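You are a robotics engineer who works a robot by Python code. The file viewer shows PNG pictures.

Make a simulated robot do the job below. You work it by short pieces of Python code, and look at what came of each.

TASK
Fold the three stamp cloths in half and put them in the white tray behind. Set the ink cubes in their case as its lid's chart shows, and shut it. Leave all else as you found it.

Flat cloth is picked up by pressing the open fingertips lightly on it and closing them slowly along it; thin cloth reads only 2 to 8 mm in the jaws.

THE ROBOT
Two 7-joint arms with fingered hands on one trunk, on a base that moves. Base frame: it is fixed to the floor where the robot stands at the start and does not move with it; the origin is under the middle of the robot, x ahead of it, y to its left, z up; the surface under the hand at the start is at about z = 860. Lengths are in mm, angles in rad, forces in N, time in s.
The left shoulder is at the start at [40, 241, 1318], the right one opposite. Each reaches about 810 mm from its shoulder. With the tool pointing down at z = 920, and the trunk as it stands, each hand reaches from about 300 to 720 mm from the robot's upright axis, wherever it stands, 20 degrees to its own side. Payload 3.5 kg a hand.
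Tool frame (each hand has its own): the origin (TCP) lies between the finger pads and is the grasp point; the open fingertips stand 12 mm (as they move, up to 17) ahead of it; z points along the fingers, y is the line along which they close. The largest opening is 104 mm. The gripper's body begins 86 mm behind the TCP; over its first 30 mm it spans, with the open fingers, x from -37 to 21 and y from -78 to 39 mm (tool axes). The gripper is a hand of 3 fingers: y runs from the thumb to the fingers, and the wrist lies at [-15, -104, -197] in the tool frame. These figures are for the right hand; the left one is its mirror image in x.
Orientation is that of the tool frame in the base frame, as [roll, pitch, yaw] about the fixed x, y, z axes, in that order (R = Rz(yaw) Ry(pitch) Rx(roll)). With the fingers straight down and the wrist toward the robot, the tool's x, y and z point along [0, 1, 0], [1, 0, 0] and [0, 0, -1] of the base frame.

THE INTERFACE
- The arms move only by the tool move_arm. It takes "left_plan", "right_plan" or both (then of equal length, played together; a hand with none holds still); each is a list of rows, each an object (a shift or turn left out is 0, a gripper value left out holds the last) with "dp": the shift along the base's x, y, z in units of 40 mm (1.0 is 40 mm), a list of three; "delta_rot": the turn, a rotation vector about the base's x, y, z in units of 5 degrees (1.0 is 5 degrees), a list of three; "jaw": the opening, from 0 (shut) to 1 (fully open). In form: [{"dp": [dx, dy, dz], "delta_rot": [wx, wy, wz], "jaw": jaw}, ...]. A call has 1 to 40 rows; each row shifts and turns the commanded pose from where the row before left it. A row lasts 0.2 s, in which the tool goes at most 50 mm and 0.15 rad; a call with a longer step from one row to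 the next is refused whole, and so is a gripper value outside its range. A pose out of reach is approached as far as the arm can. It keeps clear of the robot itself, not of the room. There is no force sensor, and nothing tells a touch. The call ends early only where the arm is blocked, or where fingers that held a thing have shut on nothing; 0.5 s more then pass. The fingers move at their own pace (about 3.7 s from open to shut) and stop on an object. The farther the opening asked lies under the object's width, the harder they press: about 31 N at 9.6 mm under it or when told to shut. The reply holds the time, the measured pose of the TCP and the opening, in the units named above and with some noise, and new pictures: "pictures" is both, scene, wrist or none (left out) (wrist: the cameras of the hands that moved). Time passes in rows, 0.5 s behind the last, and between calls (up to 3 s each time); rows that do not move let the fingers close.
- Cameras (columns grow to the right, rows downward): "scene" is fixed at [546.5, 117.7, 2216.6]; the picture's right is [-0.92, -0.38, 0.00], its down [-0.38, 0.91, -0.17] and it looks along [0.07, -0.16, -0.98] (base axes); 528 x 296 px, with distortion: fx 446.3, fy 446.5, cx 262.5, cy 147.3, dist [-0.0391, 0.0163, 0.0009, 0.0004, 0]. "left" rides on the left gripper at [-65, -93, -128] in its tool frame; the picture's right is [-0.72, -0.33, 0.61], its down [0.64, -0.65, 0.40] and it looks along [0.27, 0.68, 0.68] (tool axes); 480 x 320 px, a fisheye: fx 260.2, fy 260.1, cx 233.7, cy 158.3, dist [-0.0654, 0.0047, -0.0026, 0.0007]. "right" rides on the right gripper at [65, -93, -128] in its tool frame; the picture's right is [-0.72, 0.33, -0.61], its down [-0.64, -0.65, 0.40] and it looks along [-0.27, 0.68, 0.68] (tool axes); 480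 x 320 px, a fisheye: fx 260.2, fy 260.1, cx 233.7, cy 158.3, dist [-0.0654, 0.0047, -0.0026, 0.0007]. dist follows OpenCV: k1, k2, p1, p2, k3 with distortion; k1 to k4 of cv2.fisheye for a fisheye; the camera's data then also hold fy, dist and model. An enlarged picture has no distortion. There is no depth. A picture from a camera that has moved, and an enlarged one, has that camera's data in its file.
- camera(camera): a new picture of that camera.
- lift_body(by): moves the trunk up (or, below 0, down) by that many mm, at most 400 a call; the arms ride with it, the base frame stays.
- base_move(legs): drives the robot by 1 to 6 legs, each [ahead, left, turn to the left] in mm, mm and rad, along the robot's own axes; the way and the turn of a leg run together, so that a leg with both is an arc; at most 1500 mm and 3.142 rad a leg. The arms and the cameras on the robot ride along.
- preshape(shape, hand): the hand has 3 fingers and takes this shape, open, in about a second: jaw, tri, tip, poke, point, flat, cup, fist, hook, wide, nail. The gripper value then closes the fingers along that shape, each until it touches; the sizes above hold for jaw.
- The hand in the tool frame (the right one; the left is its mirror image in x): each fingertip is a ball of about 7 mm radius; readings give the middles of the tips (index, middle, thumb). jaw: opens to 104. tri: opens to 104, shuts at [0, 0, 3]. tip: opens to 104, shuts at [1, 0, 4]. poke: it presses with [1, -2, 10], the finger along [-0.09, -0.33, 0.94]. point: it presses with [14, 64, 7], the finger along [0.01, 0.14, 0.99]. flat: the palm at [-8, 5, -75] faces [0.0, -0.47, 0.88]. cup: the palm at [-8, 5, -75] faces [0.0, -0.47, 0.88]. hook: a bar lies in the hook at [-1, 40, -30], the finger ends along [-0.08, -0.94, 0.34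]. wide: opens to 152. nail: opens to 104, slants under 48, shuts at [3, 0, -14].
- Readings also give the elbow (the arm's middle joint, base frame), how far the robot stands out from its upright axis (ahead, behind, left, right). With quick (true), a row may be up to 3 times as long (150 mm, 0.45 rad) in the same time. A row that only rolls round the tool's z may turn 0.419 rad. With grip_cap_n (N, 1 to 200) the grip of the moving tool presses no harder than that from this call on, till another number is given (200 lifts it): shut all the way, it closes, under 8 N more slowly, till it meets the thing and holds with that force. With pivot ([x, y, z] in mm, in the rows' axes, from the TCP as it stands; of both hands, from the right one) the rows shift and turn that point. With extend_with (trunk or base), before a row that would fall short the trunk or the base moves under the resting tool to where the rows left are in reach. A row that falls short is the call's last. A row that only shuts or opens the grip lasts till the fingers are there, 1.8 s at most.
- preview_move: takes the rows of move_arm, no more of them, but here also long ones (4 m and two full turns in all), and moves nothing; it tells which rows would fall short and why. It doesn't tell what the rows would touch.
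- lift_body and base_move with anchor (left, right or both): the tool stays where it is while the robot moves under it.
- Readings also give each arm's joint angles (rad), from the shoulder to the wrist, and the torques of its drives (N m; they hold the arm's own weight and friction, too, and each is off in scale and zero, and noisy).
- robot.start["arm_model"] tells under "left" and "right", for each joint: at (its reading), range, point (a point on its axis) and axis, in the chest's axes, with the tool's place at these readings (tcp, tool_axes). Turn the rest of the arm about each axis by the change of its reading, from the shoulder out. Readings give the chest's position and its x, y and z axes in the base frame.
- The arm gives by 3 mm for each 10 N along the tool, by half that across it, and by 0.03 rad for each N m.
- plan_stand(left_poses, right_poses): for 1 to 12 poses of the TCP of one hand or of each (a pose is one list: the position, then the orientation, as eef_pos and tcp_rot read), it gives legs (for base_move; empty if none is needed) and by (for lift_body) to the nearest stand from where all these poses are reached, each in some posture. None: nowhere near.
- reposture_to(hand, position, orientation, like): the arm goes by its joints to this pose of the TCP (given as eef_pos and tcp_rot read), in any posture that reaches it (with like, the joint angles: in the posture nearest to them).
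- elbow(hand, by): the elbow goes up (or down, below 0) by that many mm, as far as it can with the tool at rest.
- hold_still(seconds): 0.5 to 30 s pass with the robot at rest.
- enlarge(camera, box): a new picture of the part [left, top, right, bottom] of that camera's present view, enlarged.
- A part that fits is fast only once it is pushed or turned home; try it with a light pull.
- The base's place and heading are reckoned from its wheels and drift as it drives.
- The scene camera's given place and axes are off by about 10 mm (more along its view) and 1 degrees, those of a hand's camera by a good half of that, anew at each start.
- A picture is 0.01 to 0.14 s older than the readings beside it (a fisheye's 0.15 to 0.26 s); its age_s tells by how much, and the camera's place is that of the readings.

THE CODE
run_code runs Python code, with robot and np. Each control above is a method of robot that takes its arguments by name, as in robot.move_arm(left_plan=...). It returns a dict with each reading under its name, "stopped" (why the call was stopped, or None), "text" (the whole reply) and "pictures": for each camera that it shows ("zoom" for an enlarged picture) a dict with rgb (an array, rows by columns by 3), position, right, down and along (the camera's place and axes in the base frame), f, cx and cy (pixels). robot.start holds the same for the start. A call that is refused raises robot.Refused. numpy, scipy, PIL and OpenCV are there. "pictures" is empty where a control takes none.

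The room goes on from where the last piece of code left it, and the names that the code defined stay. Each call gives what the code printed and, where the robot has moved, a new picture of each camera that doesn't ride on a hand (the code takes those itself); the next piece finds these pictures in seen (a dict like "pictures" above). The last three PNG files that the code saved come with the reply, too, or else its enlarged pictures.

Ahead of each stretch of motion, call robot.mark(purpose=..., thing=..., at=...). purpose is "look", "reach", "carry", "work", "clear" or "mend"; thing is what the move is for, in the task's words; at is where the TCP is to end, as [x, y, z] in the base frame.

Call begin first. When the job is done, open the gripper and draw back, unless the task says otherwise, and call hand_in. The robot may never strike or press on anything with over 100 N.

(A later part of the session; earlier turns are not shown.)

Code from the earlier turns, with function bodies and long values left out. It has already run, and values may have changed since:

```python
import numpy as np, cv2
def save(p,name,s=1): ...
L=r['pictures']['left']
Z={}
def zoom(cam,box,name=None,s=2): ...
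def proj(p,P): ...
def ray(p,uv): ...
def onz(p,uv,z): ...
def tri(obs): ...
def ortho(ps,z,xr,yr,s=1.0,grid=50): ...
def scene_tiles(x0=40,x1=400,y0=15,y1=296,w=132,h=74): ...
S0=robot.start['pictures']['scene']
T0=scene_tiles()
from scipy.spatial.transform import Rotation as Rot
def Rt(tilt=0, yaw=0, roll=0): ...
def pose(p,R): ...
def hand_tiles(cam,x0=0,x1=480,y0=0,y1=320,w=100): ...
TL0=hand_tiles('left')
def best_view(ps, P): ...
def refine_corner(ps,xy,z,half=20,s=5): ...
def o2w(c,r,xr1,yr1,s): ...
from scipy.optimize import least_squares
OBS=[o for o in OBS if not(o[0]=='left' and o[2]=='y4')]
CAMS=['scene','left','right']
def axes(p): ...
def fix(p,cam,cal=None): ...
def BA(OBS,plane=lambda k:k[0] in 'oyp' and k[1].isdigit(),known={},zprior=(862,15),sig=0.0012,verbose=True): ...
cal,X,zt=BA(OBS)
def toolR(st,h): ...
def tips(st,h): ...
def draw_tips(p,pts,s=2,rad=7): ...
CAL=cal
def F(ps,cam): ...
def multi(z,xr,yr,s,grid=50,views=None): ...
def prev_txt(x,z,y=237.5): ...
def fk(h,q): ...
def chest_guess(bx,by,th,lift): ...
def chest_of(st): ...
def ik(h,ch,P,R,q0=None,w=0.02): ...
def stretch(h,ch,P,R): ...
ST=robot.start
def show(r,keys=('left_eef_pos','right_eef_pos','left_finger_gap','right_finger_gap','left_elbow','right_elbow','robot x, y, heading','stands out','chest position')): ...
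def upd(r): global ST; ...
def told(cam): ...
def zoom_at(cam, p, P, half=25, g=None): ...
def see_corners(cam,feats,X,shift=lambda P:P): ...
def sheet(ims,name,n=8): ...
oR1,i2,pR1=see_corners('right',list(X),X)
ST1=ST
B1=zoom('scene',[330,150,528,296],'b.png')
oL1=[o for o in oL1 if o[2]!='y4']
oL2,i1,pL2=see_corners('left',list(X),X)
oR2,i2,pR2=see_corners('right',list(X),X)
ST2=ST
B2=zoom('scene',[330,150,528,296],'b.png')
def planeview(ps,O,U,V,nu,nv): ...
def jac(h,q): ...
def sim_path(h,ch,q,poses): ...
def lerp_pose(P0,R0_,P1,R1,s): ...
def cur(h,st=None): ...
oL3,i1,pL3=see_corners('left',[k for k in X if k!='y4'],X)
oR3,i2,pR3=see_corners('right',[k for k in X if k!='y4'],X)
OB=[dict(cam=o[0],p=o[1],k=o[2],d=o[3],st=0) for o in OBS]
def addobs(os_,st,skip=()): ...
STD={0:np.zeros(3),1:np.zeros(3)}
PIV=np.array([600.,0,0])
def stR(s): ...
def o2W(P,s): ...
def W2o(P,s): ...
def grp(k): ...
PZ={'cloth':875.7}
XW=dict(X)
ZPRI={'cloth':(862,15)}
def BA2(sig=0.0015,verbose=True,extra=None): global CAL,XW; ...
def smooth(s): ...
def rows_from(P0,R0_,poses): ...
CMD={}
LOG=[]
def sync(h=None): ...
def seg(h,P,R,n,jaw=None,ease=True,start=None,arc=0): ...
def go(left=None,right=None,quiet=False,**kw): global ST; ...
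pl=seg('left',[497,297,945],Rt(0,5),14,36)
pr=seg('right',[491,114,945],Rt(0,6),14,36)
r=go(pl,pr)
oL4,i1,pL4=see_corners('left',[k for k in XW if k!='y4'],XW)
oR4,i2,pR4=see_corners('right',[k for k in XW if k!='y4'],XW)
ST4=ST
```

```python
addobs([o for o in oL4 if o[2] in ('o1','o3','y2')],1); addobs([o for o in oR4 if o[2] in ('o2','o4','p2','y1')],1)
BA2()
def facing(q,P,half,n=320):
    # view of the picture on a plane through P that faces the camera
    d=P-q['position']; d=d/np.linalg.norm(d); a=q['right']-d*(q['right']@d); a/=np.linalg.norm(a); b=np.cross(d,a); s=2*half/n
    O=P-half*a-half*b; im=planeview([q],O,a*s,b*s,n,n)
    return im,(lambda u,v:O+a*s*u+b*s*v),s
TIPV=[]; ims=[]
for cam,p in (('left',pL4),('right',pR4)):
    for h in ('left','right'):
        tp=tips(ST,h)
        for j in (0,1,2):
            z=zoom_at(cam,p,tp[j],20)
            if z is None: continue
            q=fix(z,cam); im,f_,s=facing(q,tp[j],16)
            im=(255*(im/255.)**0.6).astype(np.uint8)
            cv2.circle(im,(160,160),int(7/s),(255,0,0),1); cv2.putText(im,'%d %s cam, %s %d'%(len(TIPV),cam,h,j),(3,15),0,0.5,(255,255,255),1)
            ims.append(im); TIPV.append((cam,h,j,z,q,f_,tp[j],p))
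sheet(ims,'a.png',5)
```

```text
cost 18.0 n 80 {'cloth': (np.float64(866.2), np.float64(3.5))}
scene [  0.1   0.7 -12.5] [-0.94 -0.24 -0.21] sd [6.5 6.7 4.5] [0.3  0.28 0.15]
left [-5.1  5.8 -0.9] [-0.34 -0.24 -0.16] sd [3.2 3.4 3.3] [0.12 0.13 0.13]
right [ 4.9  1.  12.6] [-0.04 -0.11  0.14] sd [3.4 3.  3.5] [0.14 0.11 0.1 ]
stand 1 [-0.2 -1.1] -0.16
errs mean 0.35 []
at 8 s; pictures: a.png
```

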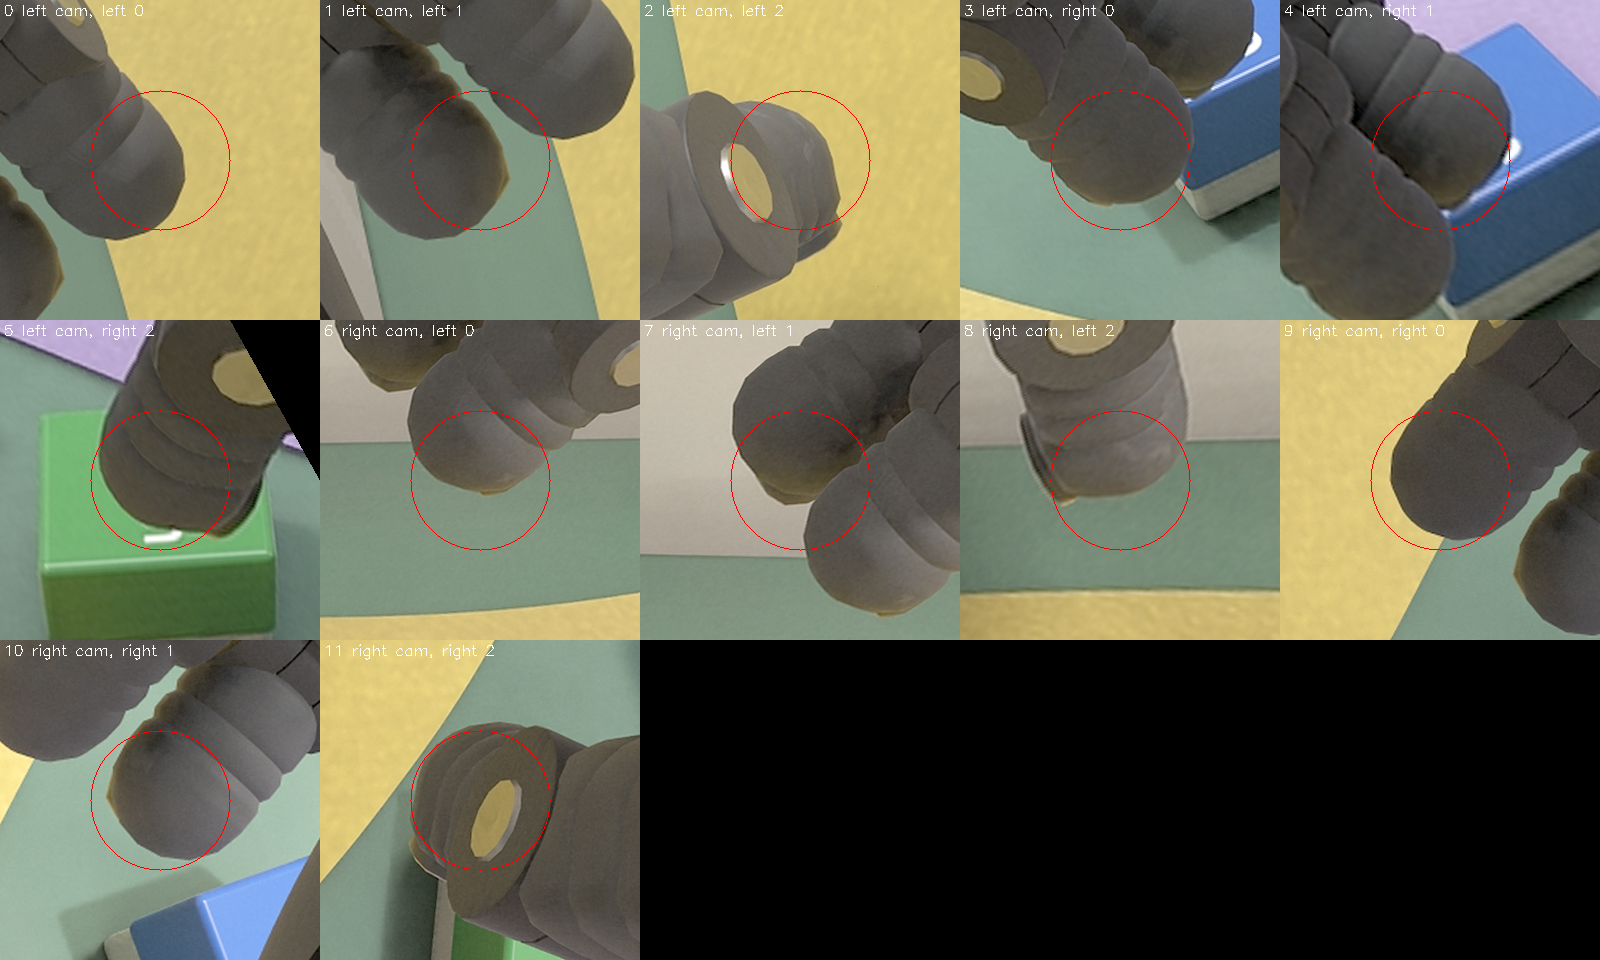

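```python
KN=[]
for i,uv in {0:(116,170),1:(118,170),3:(163,137),4:(162,139),6:(157,104),7:(160,110),9:(179,151),10:(177,150)}.items():
    cam,h,j,z,q,f_,P,p=TIPV[i]; d=ray(z,proj(q,f_(*uv)))
    KN.append((cam,{a:b for a,b in p.items() if a!='rgb'},d,P,0.6 if cam==h else 1.0))
def kn_res(c,Xf=None,G=None):
    r=[]
    for cam,p,d,P,s in KN:
        cc=c[CAMS.index(cam)]; A=axes(p); dd=A@Rot.from_rotvec(cc[3:]).as_matrix()@A.T@d
        r.append(np.cross(P-p['position']-A@cc[:3],dd)/s)
    return np.concatenate(r)
import inspect
ZPRI={'cloth':(862,25)}
BA2(extra=kn_res)
print(kn_res(np.array([CAL[c] for c in CAMS])).reshape(-1,3).round(1))
for k in sorted(XW): print(k,XW[k].round(1))
```

```text
cost 21.0 n 80 {'cloth': (np.float64(861.0), np.float64(0.8))}
scene [-0.4  0.5 -5.1] [-0.89 -0.27 -0.26] sd [6.4 6.5 2.3] [0.27 0.27 0.12]
left [-1.   5.1  3.9] [-0.39 -0.24 -0.19] sd [0.6 0.5 0.8] [0.1 0.1 0.1]
right [ 3.2  2.7 18.3] [-0.01 -0.1   0.1 ] sd [0.5 0.5 0.8] [0.13 0.1  0.07]
stand 1 [-0.5 -1.6] -0.16
errs mean 0.36 []
[[ 0.5 -0.1  0.4]
 [-0.2  0.  -0.1]
 [-0.2  0.2 -0.3]
 [ 0.3  0.3 -0.1]
 [ 0.5 -0.4  0.1]
 [-0.1 -0.2 -0.4]
 [-0.6 -0.1 -0.5]
 [ 0.4  0.1  0.3]]
o1 [914.  333.1 860.9]
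o2 [899.8  83.4 861. ]
o3 [647.6 100.1 860.8]
o4 [662.  350.2 861.3]
p1 [628.1  14.  861. ]
p2 [ 605.3 -234.7  860.9]
p3 [ 354.5 -208.3  861. ]
p4 [376.5  39.6 861. ]
y1 [634.8 341.3 861. ]
y2 [624.9  91.2 860.9]
y3 [372.5 103.7 861.1]
y4 [382.5 348.  875.7]
at 8 s; pictures: none, as the robot has not moved
```

```python
XW.pop('y4',None)
def world(p,cam,st):
    q=fix(p,cam)
    if cam!='scene':
        s=STD[st]; q['position']=o2W(q['position'],s)
        for a in ('right','down','along'): q[a]=stR(s)@q[a]
    return q
save(ortho(F([S0]+T0,'scene'),861,(300,1130),(-330,430),1.4),'o.png')
save(np.hstack(multi(898,(880,1140),(0,420),1.5)),'a.png')
im=ortho(F([L]+TL0,'left'),0,(-300,700),(-400,600),0.9,100); save(im,'f.png')
```

```text
at 8 s; pictures: o.png, a.png, f.png
```

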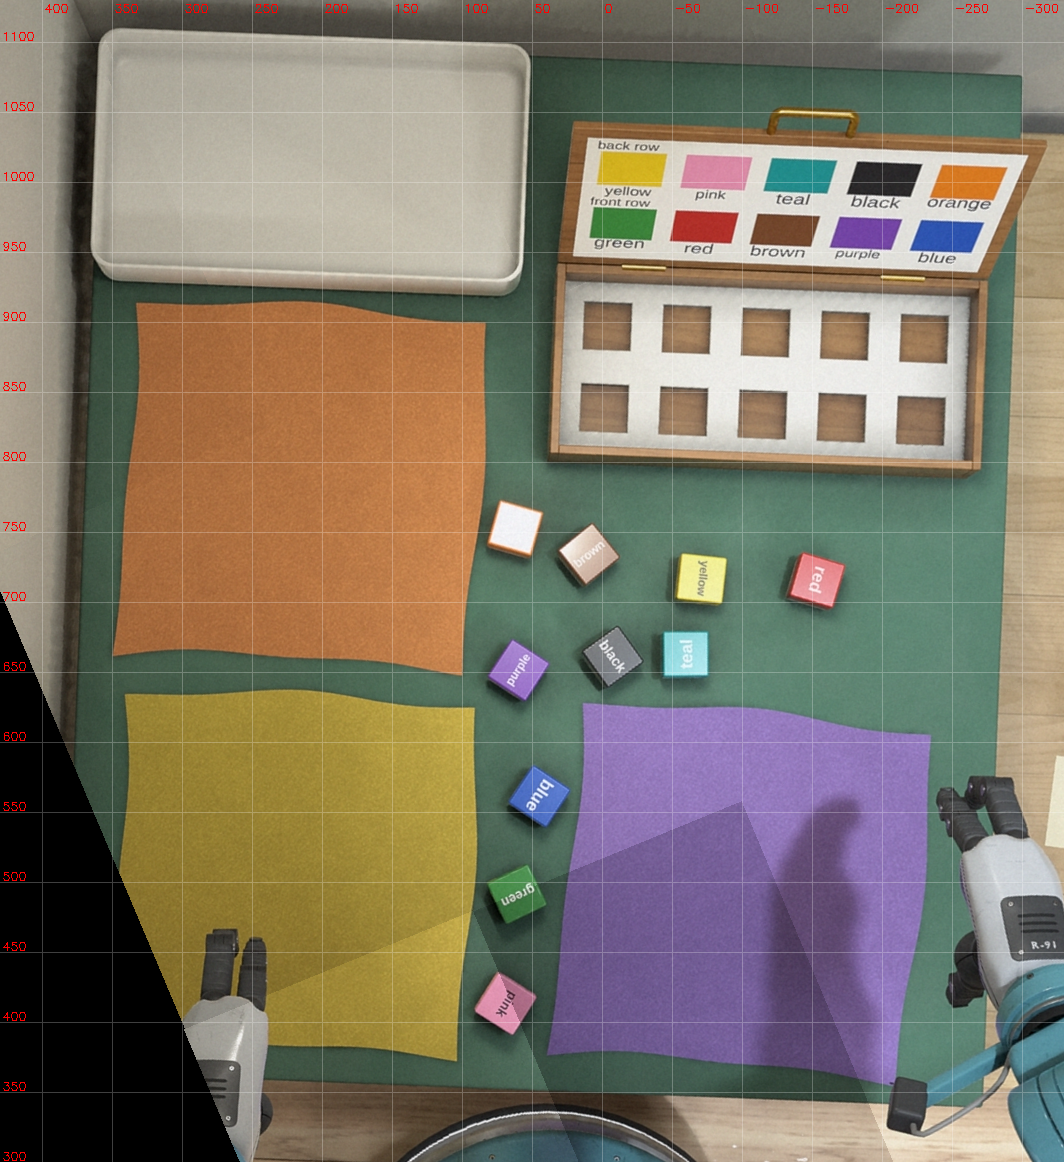

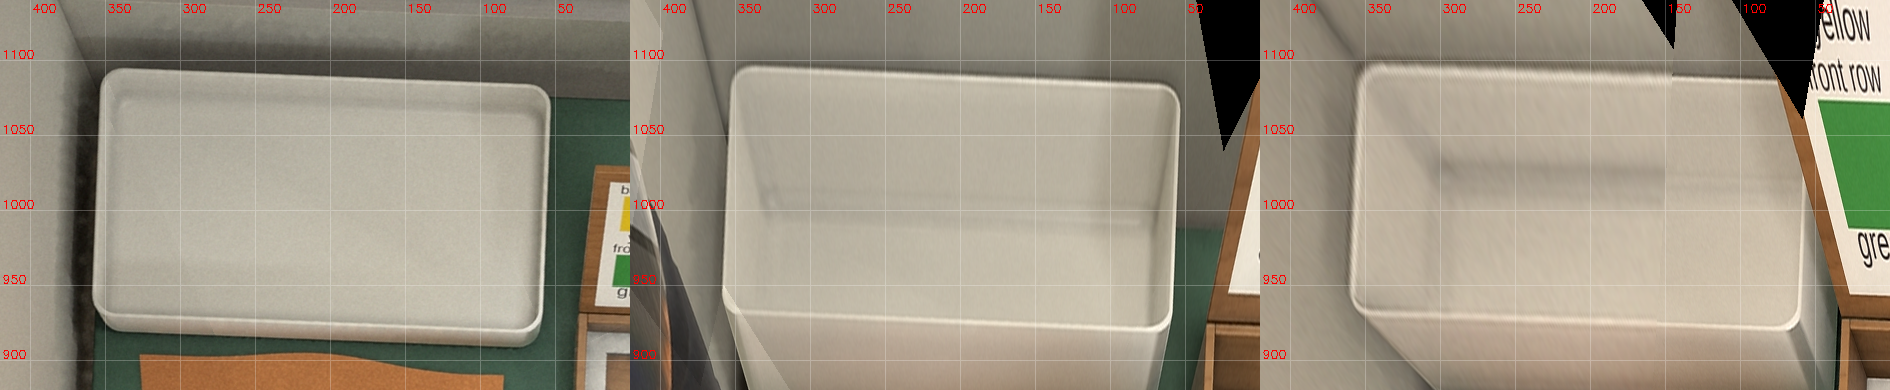

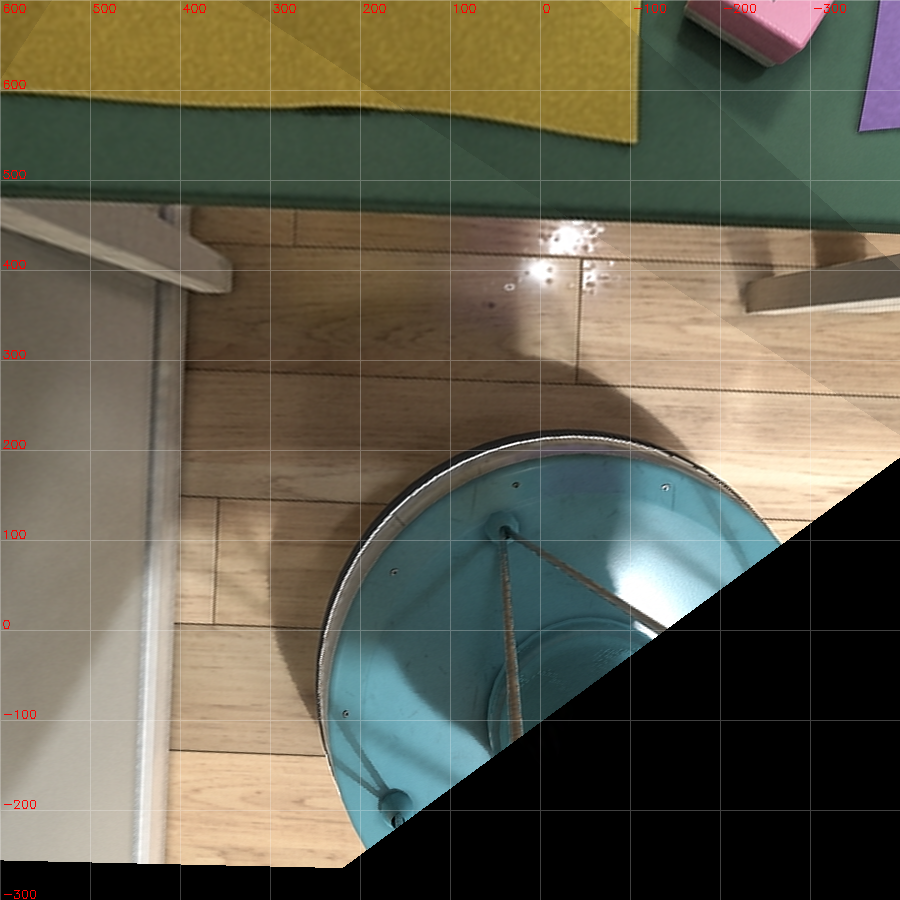

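```python
seenst=set()
for x in (900,950,980,1000,1020,1040,1060):
  for z_ in (900,1000,1100):
    for h,y,yaw in (('left',290,0),('right',110,20),('right',-150,0)):
        r=robot.plan_stand(**{h+'_poses':[pose([x,y,z_],Rt(45,yaw))]})
        if r.get('legs') is not None:
            l=r['legs']; a,b=(l[0][0],l[0][1]) if l else (0,0); th=sum(k[2] for k in l)
            seenst.add((round(4.9+a*np.cos(.178)-b*np.sin(.178)),round(-39+a*np.sin(.178)+b*np.cos(.178)),round(.178+th,2),r['by']))
for s in sorted(seenst,key=lambda s:(s[3],-s[0])): print(s)
C0=Z['c.png']
def inchest(p,st):
    q=fix(p,'scene'); c,R=chest_of(st); q['position']=R.T@(q['position']-c)
    for a in ('right','down','along'): q[a]=R.T@q[a]
    return q
for a,b,c in (((707,213),(688,175),(660,177)),((855,211),(835,163),(802,163)),((595,487),(626,467),(605,461)),((722,524),(760,494),(727,484)),((950,141),(912,84),(876,87))):
    print(tri([(inchest(C0,robot.start),np.array(a)/2),(inchest(B1,ST1),np.array(b)/2),(inchest(B2,ST2),np.array(c)/2)]))
```

```text
(65, 48, 0.7, -400.0)
(52, 122, -0.35, -400.0)
(79, -26, 0.18, -300.0)
(79, -26, 0.7, -300.0)
(79, -26, 0.44, -300.0)
(153, -12, -0.35, -200.0)
(153, -12, 0.7, -200.0)
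(153, -12, 0.44, -200.0)
(153, -12, -0.08, -200.0)
(153, -12, 1.22, -200.0)
(153, -12, 0.18, -200.0)
(139, 61, 0.44, -200.0)
(139, 61, -0.87, -200.0)
(213, 75, -0.35, -100.0)
(213, 75, 0.7, -100.0)
(213, 75, 0.44, -100.0)
(213, 75, -0.08, -100.0)
(213, 75, -0.87, -100.0)
(213, 75, 0.18, -100.0)
(153, -12, 0.18, -100.0)
(213, 75, -0.87, 0.0)
(213, 75, -0.35, 0.0)
(213, 75, 0.7, 0.0)
(213, 75, 0.44, 0.0)
(200, 148, 0.18, 0.0)
(array([ 136.47028334,  -92.75527483, -200.57171195]), [1.3569970247058067, 1.4405635983686838, 1.8482233925290121])
(array([  99.19861942, -100.20298889,  -76.04689267]), [1.001050137538416, 0.3116764630629222, 0.6894940265174304])
(array([ 137.02923649,   88.58208536, -224.01198167]), [0.30131348858759427, 0.4778383739686482, 0.47979195474012876])
(array([107.42089522,  83.62308588, -90.21063973]), [0.37906536021199094, 0.6183609827544455, 0.25226937939514105])
(array([  88.29413758, -140.01429911,  -18.46444139]), [0.6157497219442991, 0.7036141325196058, 1.1468605116806534])
at 8 s; pictures: scene
```

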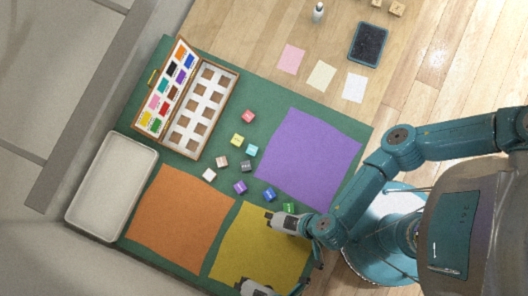

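```python
SID=1
def O(P): return W2o(P,STD[SID])
def force(h,r,ref):
    ch=chest_of(r); J,_,_,_=jac(h,r[h+'_joint angles']); dt=np.array(r[h+'_joint torques'])-np.array(ref[h+'_joint torques'])
    w=np.array([1,1,1,1.5,4,4,4.]); f=np.linalg.lstsq((J[:3].T/1000)*w[:,None],-dt*w,rcond=None)[0]
    return (ch[1]@f).round(1)
PL=O([510,310,870.5]); PR=O([501,126,870.5]); RL=Rt(0,2); RR=Rt(0,3)
def path(h,pts,n,jaw=None,ease=True):
    # smooth curve through the given (P,R) waypoints, n rows
    from scipy.interpolate import PchipInterpolator
    P=[CMD[h][0]]+[np.array(p[0],float) for p in pts]; R=[CMD[h][1]]+[p[1] for p in pts]
    rv=[Rot.from_matrix(r@R[0].T).as_rotvec() for r in R]
    d=np.r_[0,np.cumsum([np.linalg.norm(P[i+1]-P[i])+150*np.linalg.norm(rv[i+1]-rv[i])+1e-3 for i in range(len(P)-1)])]
    f=PchipInterpolator(d/d[-1],np.c_[P,rv]) if len(P)>2 else (lambda s:np.r_[P[0],rv[0]]*(1-s)+np.r_[P[1],rv[1]]*s)
    out=[]
    for i in range(1,n+1):
        v=f(smooth(i/n) if ease else i/n); out.append((v[:3],Rot.from_rotvec(v[3:]).as_matrix()@R[0],jaw))
    return out
def hold(pl,n,jaw=None): return [(pl[-1][0],pl[-1][1],jaw)]*n
robot.mark(purpose='reach',thing='yellow stamp cloth',at=[float(v) for v in PL])
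pl=path('left',[(PL+[0,0,25],RL),(PL,RL)],9); pr=path('right',[(PR+[0,0,25],RR),(PR,RR)],9)
r=go(pl,pr)
print(force('left',r,ST4),force('right',r,ST4),r['left_fingertips'],r['right_fingertips'])
def views(name='a.png',s=2):
    a=told('left'); b=told('right'); save(np.hstack([a['rgb'],b['rgb']]),name,s); return a,b
a,b=views()
def tipzoom(name='b.png',half=60):
    ims=[]
    for h in ('left','right'):
        p=told(h); P=np.array(ST[h+'_eef_pos']); z=zoom_at(h,p,P,half); im,_,_=facing(fix(z,h),P,half,700); ims.append((255*(im/255.)**0.75).astype(np.uint8))
    save(np.hstack(ims),name)
tipzoom()
```

```text
left pos [508.8, 311.4, 872.3] err [-0.8  0.   1.8] [ 0.1 -0.1  0.2] gap 34.3 elbow [125.0, 306.0, 1068.0] tq [9.56, 1.85, 2.25, 4.07, -0.07, 0.26, -0.01]
right pos [501.8, 127.8, 872.7] err [0.6 0.4 2.2] [-0.1 -0.2 -0.1] gap 35.6 elbow [299.0, -139.0, 1154.0] tq [9.81, -4.51, 1.97, 2.79, -0.1, 0.26, -0.09]
t 10.1 out [620.0, 240.0, 380.0, 300.0] chest [22.0, -39.3, 1324.2]
[-0.1  0.8  1.6] [-0.9 -0.6  6. ] [[-6.2, 24.4, 4.3], [10.9, 24.8, 4.0], [-0.6, -25.5, 2.9]] [[6.5, 23.7, 4.1], [-11.1, 25.0, 4.8], [-0.1, -25.8, 3.3]]
at 10 s; pictures: scene, a.png, b.png
```

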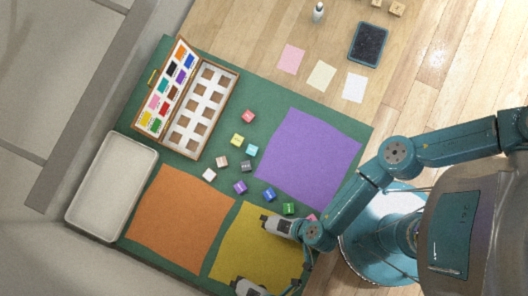

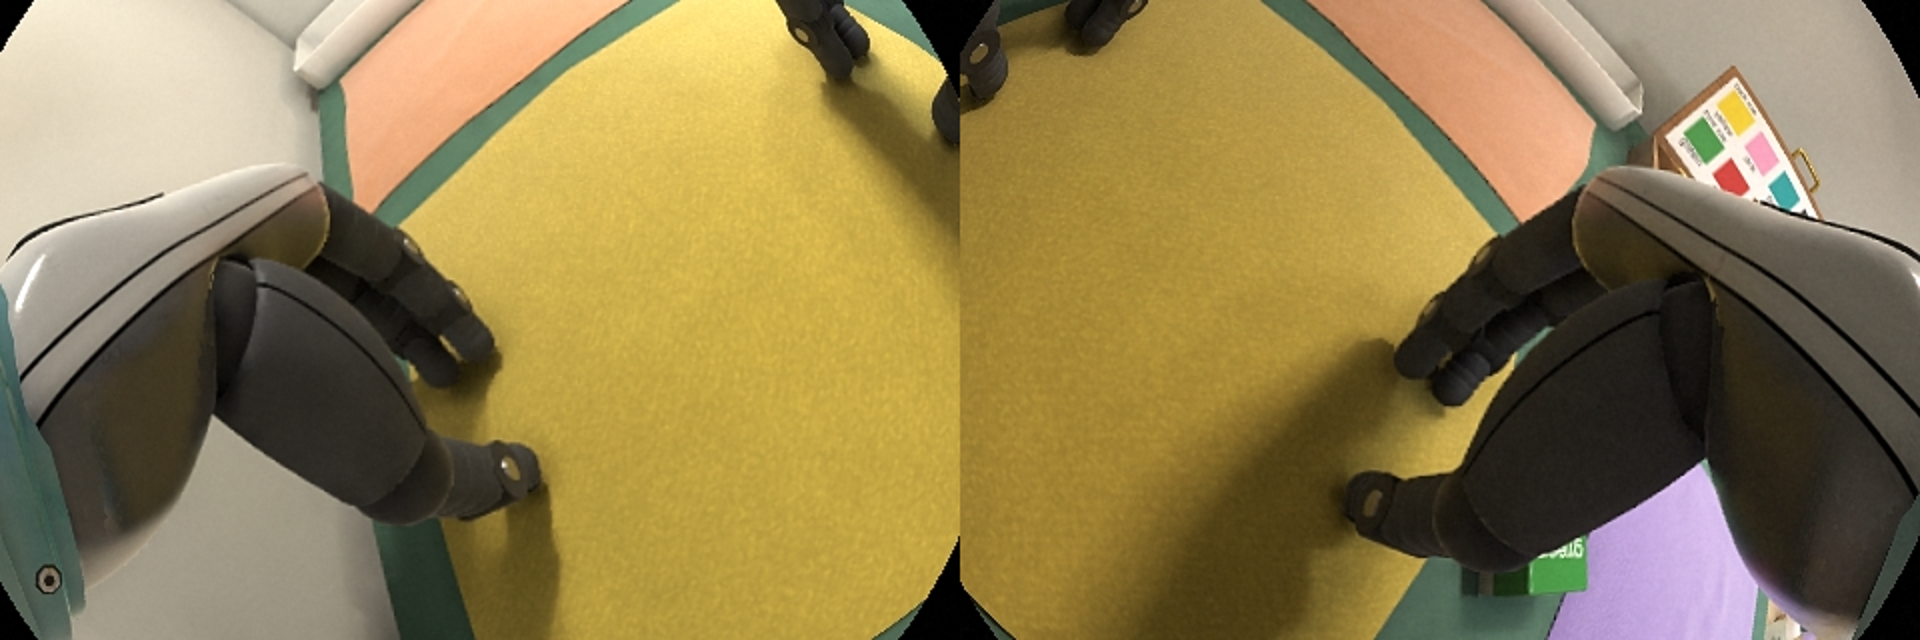

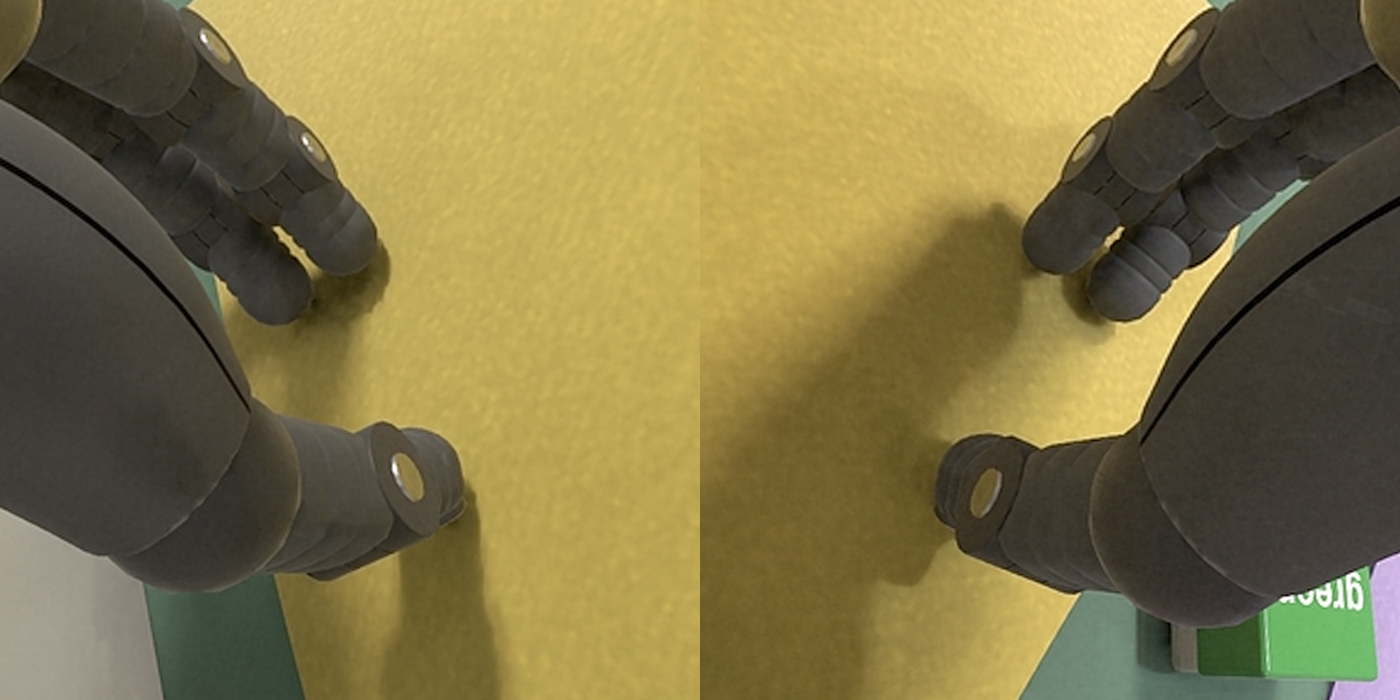

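```python
robot.mark(purpose='work',thing='yellow stamp cloth',at=[float(v) for v in PL])
js=[31,26,21,16,11,5,0,0,0]
pl=[(PL+[0,0,-1.5],RL,j) for j in js]; pr=[(PR+[0,0,-1],RR,j) for j in js]
r=go(pl,pr)
print(force('left',r,ST4),force('right',r,ST4),r['left_fingertips'],r['right_fingertips'])
views(); tipzoom()
```

```text
left pos [508.7, 312.6, 871.0] err [-0.9  1.2  2. ] [ 0.2 -0.   0.2] gap 0.0 elbow [125.0, 306.0, 1068.0] tq [9.07, 1.35, 1.48, 3.46, 0.17, 0.17, 0.04]
right pos [502.9, 127.6, 872.0] err [1.7 0.2 2.5] [ 0.  -0.3 -0.1] gap 0.0 elbow [298.0, -140.0, 1154.0] tq [7.77, -4.65, 1.35, 2.97, 0.35, 0.08, -0.12]
t 14.3 out [610.0, 240.0, 380.0, 300.0] chest [22.1, -39.4, 1324.1]
[-0.8  1.9  3.5] [ 1.2 -0.1  7.6] [[-7.2, 0.2, 1.6], [9.3, 2.2, 3.0], [0.2, 3.0, 0.7]] [[6.5, 2.1, 3.7], [-12.4, 2.3, 2.5], [-2.2, 0.8, 0.3]]
at 15 s; pictures: scene, a.png, b.png
```

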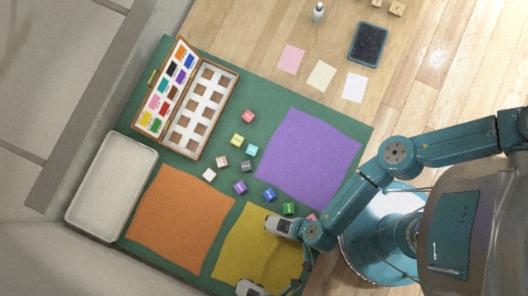

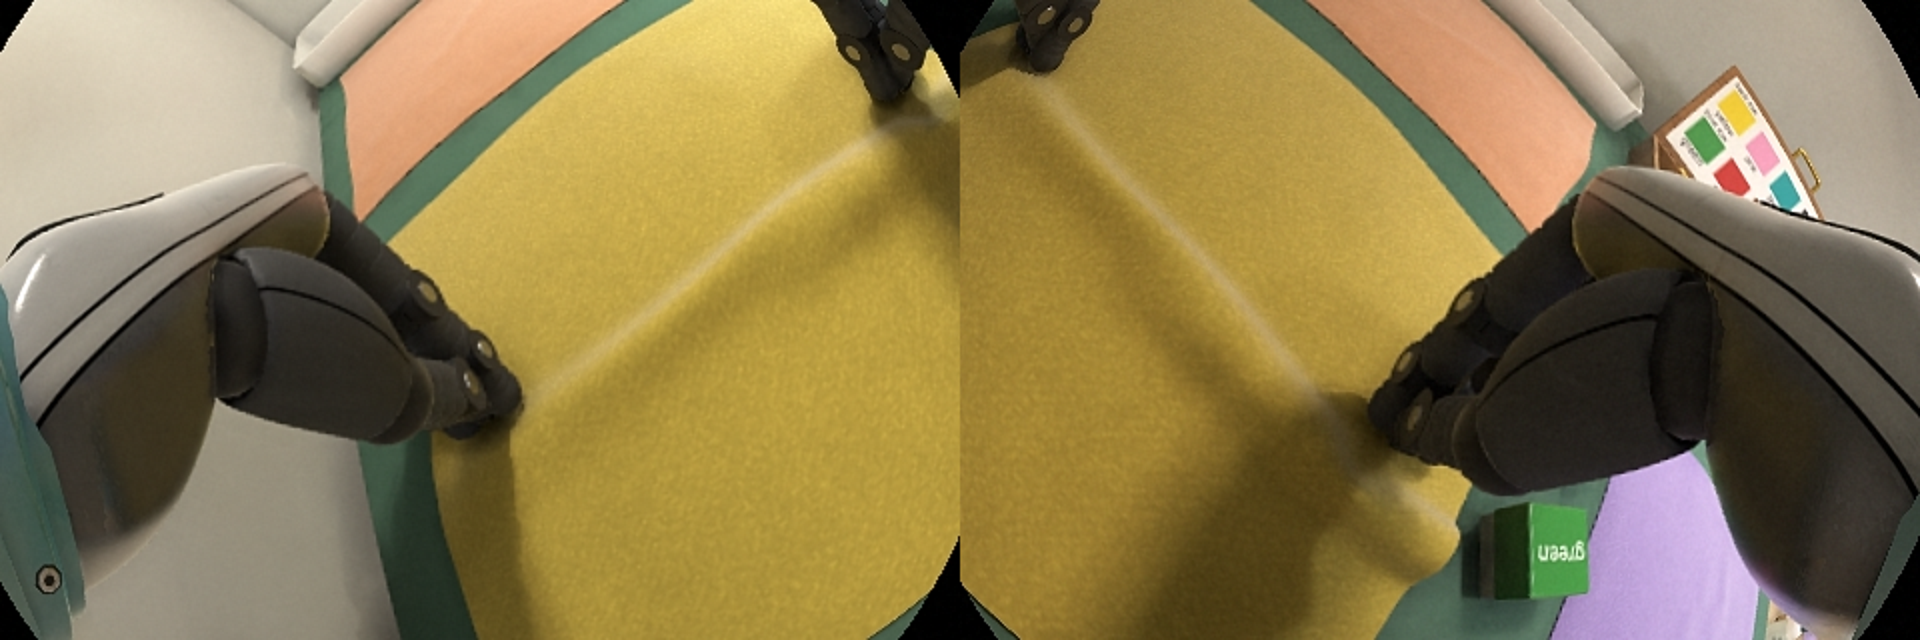

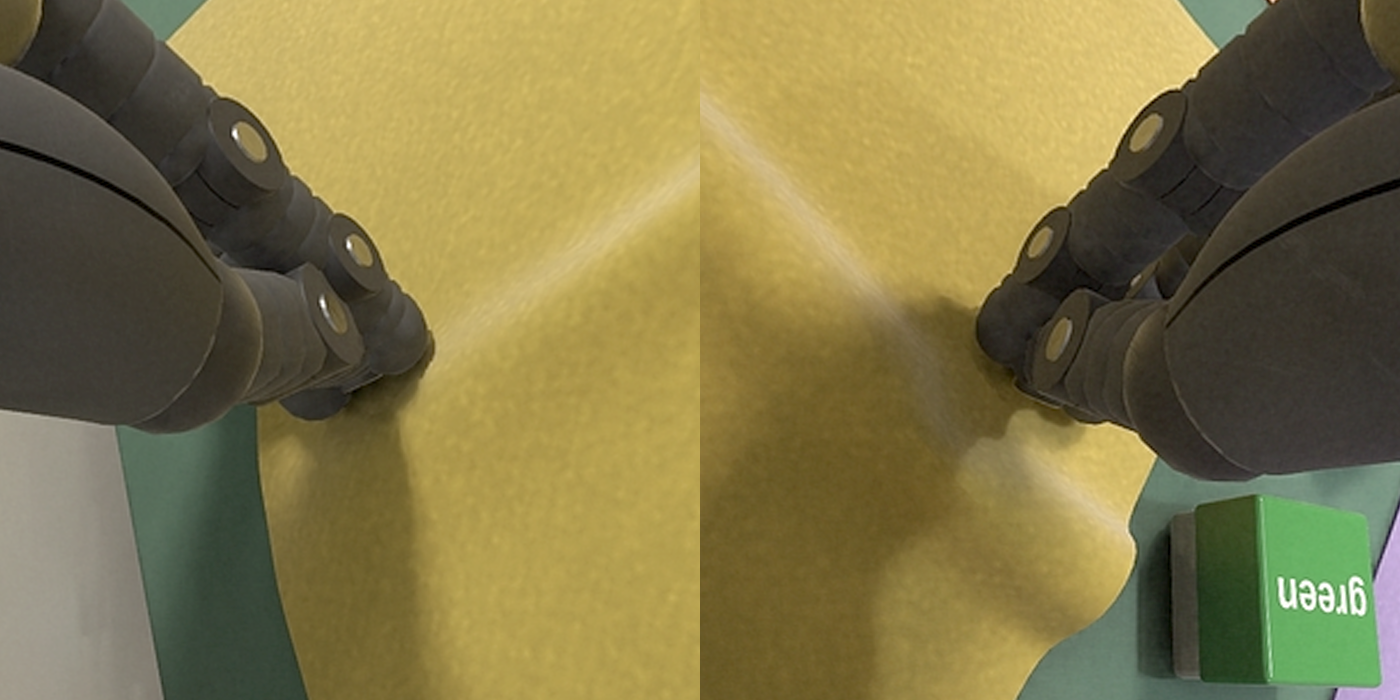

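```python
robot.mark(purpose='work',thing='yellow stamp cloth',at=[float(v) for v in PL+[0,0,25]])
r=go(seg('left',PL+[0,0,24],RL,4),seg('right',PR+[0,0,24],RR,4))
print(r['left_fingertips'],r['right_fingertips'])
a,b=views(); tipzoom()
def tiles_for(cam,xr,yr,z,step=90,half=75):
    p=told(cam); T=[p]
    for x in np.arange(xr[0]+step/2,xr[1],step):
        for y in np.arange(yr[0]+step/2,yr[1],step):
            t=zoom_at(cam,p,[x,y,z],half)
            if t is not None: T.append(t)
    return [world(t,cam,SID) for t in T]
def top(cams,z,xr,yr,s,name='c.png',step=130,half=90):
    ims=[ortho(tiles_for(c,xr,yr,z,step,half),z,xr,yr,s) for c in cams]; save(np.hstack(ims),name)
top(['scene','left','right'],861,(340,680),(60,400),1.8)
```

```text
left pos [509.2, 312.4, 895.4] err [-0.4  1.   0.9] [ 0.1 -0.   0.2] gap 0.0 elbow [126.0, 311.0, 1070.0] tq [11.24, 2.03, 2.48, 4.06, -0.09, 0.43, -0.03]
right pos [501.4, 127.6, 894.8] err [0.2 0.2 0.3] [-0.1 -0.1 -0.1] gap 0.0 elbow [307.0, -149.0, 1158.0] tq [11.9, -4.91, 2.6, 2.76, -0.48, 0.18, -0.03]
t 16.5 out [600.0, 240.0, 390.0, 300.0] chest [22.5, -39.0, 1324.0]
[[-8.6, 1.4, 3.9], [12.5, 2.5, 3.6], [1.9, -0.3, 0.3]] [[7.9, 2.2, 3.8], [-12.2, 2.8, 3.7], [-2.0, -2.8, 1.2]]
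at 17 s; pictures: scene, a.png, b.png, c.png
```

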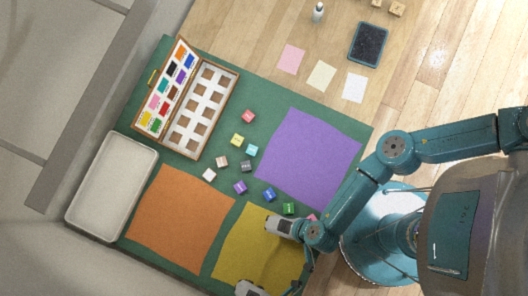

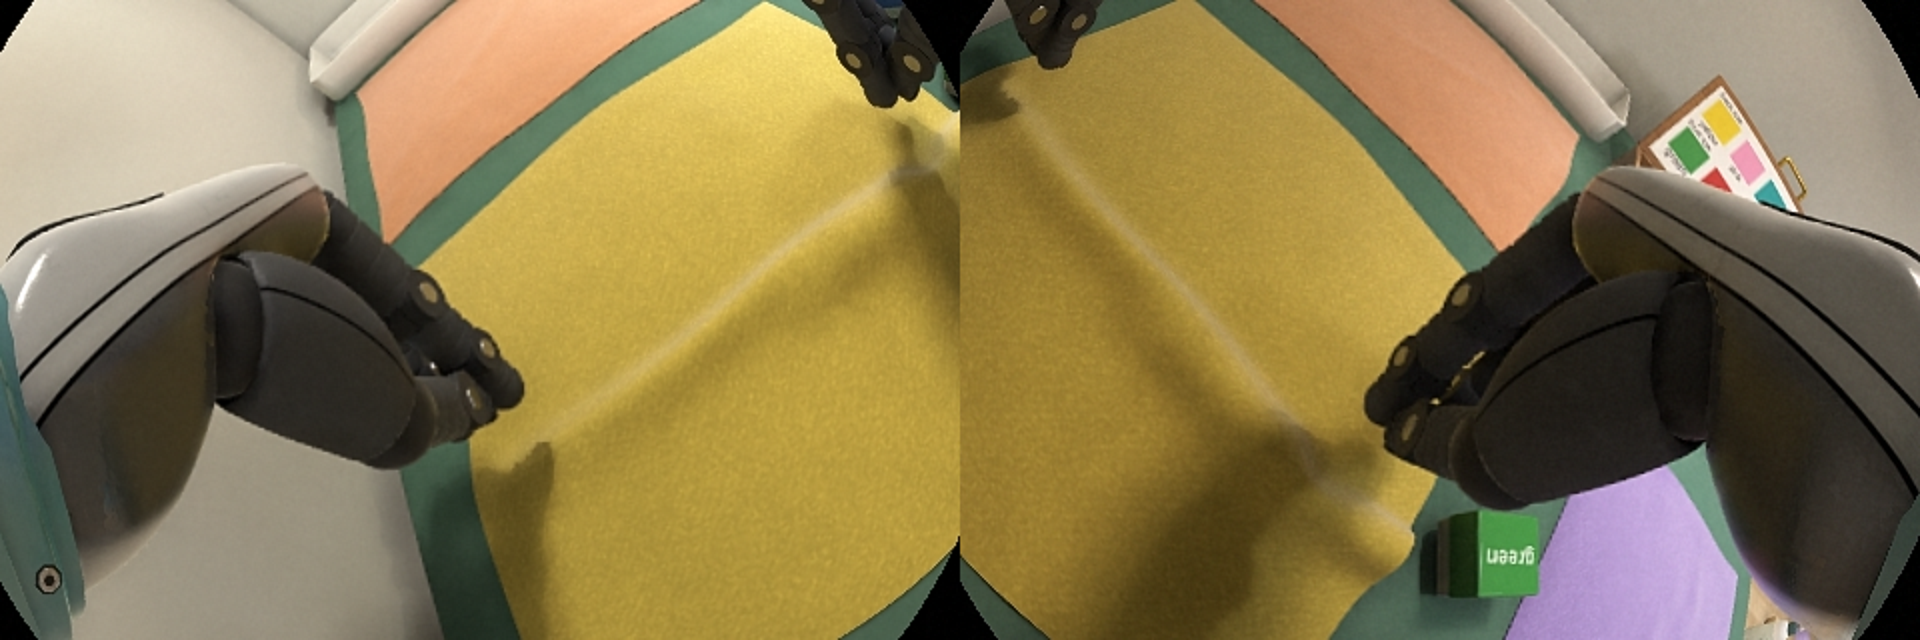

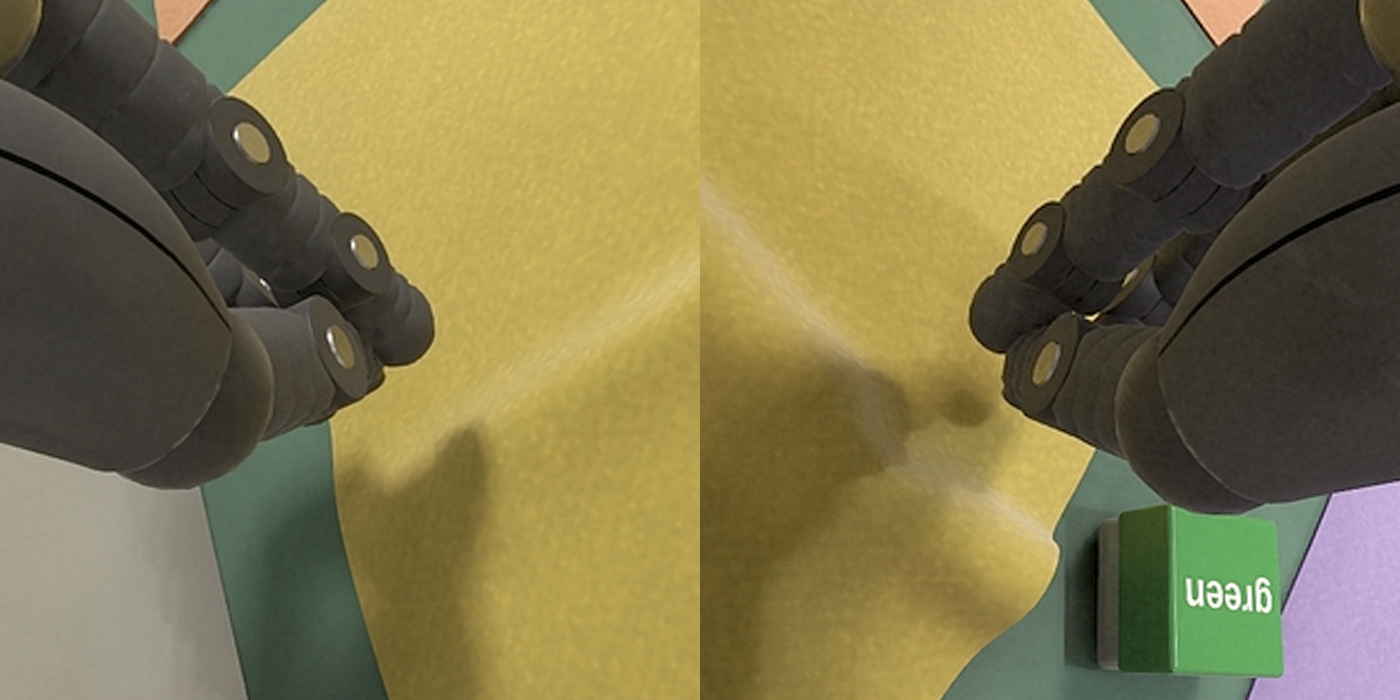

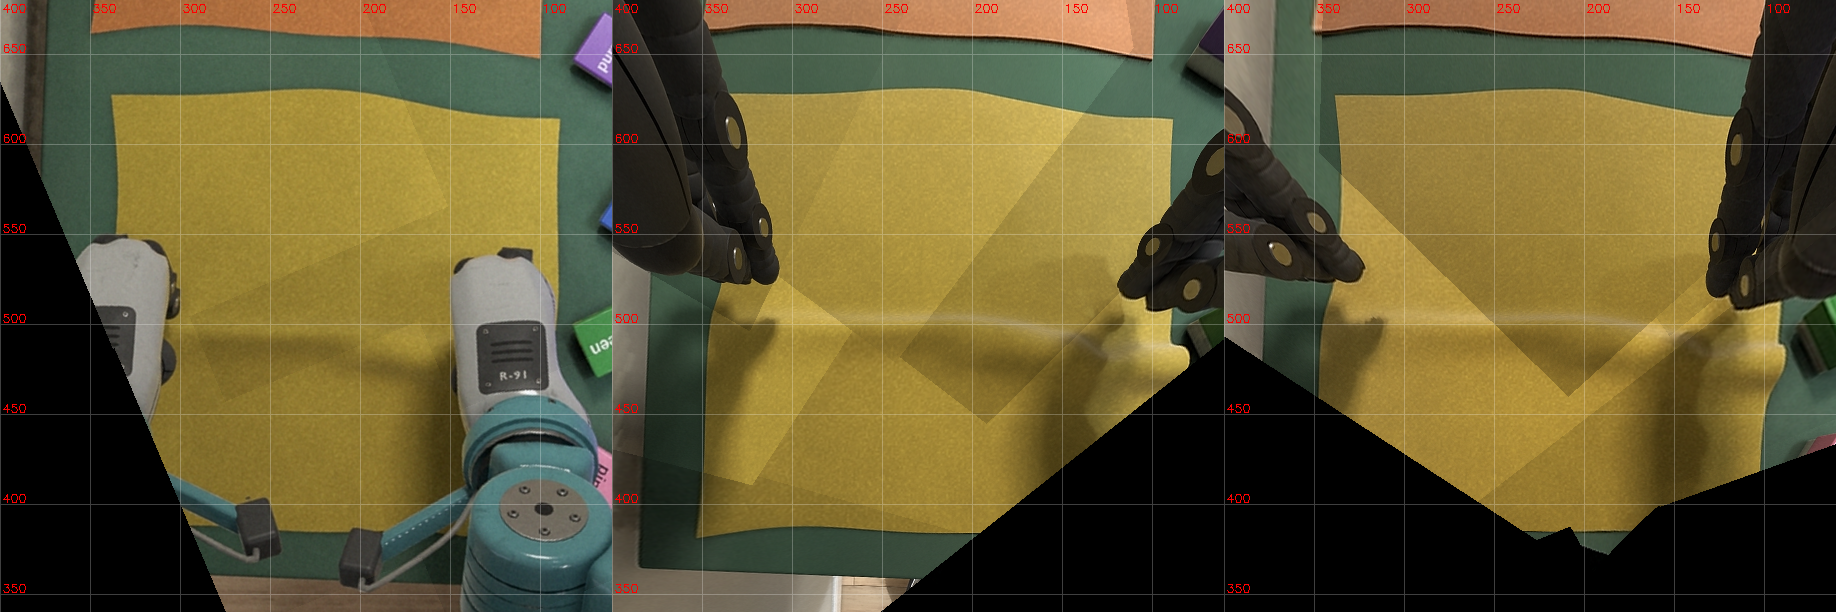

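```python
PL=O([506.5,308,869]); PR=O([499,127,869])
robot.mark(purpose='mend',thing='yellow stamp cloth',at=[float(v) for v in PL])
pl=seg('left',PL+[0,0,22],RL,3,88); pr=seg('right',PR+[0,0,22],RR,3,88)
pl+=hold(pl,1,88); pr+=hold(pr,1,88)
r=go(pl,pr); print(r['left_fingertips'],r['right_fingertips'])
REF=r
```

```text
left pos [505.9, 309.6, 891.4] err [-0.2  0.2  0.4] [ 0.1 -0.   0.2] gap 90.0 elbow [122.0, 309.0, 1068.0] tq [11.02, 2.84, 2.57, 4.23, -0.09, 0.39, -0.02]
right pos [499.6, 129.1, 891.1] err [0.5 0.8 0.1] [-0.1 -0.1 -0.1] gap 89.2 elbow [305.0, -147.0, 1157.0] tq [12.64, -4.69, 2.83, 3.17, -0.5, 0.1, -0.09]
t 17.9 out [630.0, 240.0, 390.0, 300.0] chest [22.5, -39.1, 1324.1]
[[-7.5, 48.1, 6.2], [12.1, 52.9, 5.7], [1.2, -52.8, 1.7]] [[6.1, 49.0, 6.5], [-11.4, 50.7, 4.0], [0.0, -52.6, 2.3]]
at 18 s; pictures: scene
```

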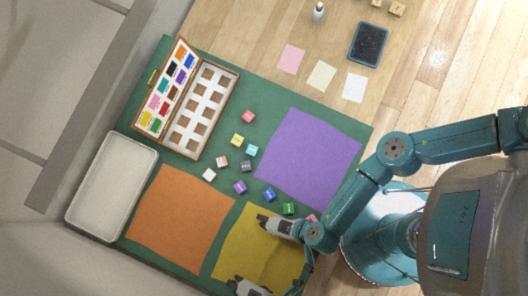

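```python
RL=Rt(-2,2); RR=Rt(-2,3)
robot.mark(purpose='work',thing='yellow stamp cloth',at=[float(v) for v in PL])
PL[2]=PR[2]=868.5
pl=seg('left',PL,RL,5); pr=seg('right',PR,RR,5)
js=[83,78,73,68,63,58,53,48,43,38]
pl+=[(PL,RL,j) for j in js]; pr+=[(PR,RR,j) for j in js]
r=go(pl,pr)
print(force('left',r,REF),force('right',r,REF),r['left_fingertips'],r['right_fingertips'])
views(); tipzoom()
```

```text
left pos [507.5, 309.7, 872.3] err [1.4 0.3 3.8] [-0.1 -0.8  0.1] gap 29.9 elbow [128.0, 306.0, 1069.0] tq [8.16, 2.35, 1.79, 2.83, -0.08, -0.37, -0.02]
right pos [500.7, 128.9, 873.0] err [1.6 0.6 4.5] [-0.3 -0.6 -0. ] gap 38.7 elbow [297.0, -135.0, 1155.0] tq [7.34, -4.18, 1.44, 2.41, 0.53, 0.32, -0.03]
t 25.8 out [630.0, 240.0, 380.0, 300.0] chest [21.7, -39.7, 1324.1]
[2.  0.6 3.4] [ 0.3 -2.5 10.8] [[-5.9, 15.9, 2.7], [11.1, 30.4, 4.0], [-0.5, -16.0, 1.9]] [[6.2, 24.5, 4.4], [-11.4, 26.2, 4.0], [0.6, -30.0, 2.6]]
at 26 s; pictures: scene, a.png, b.png
```

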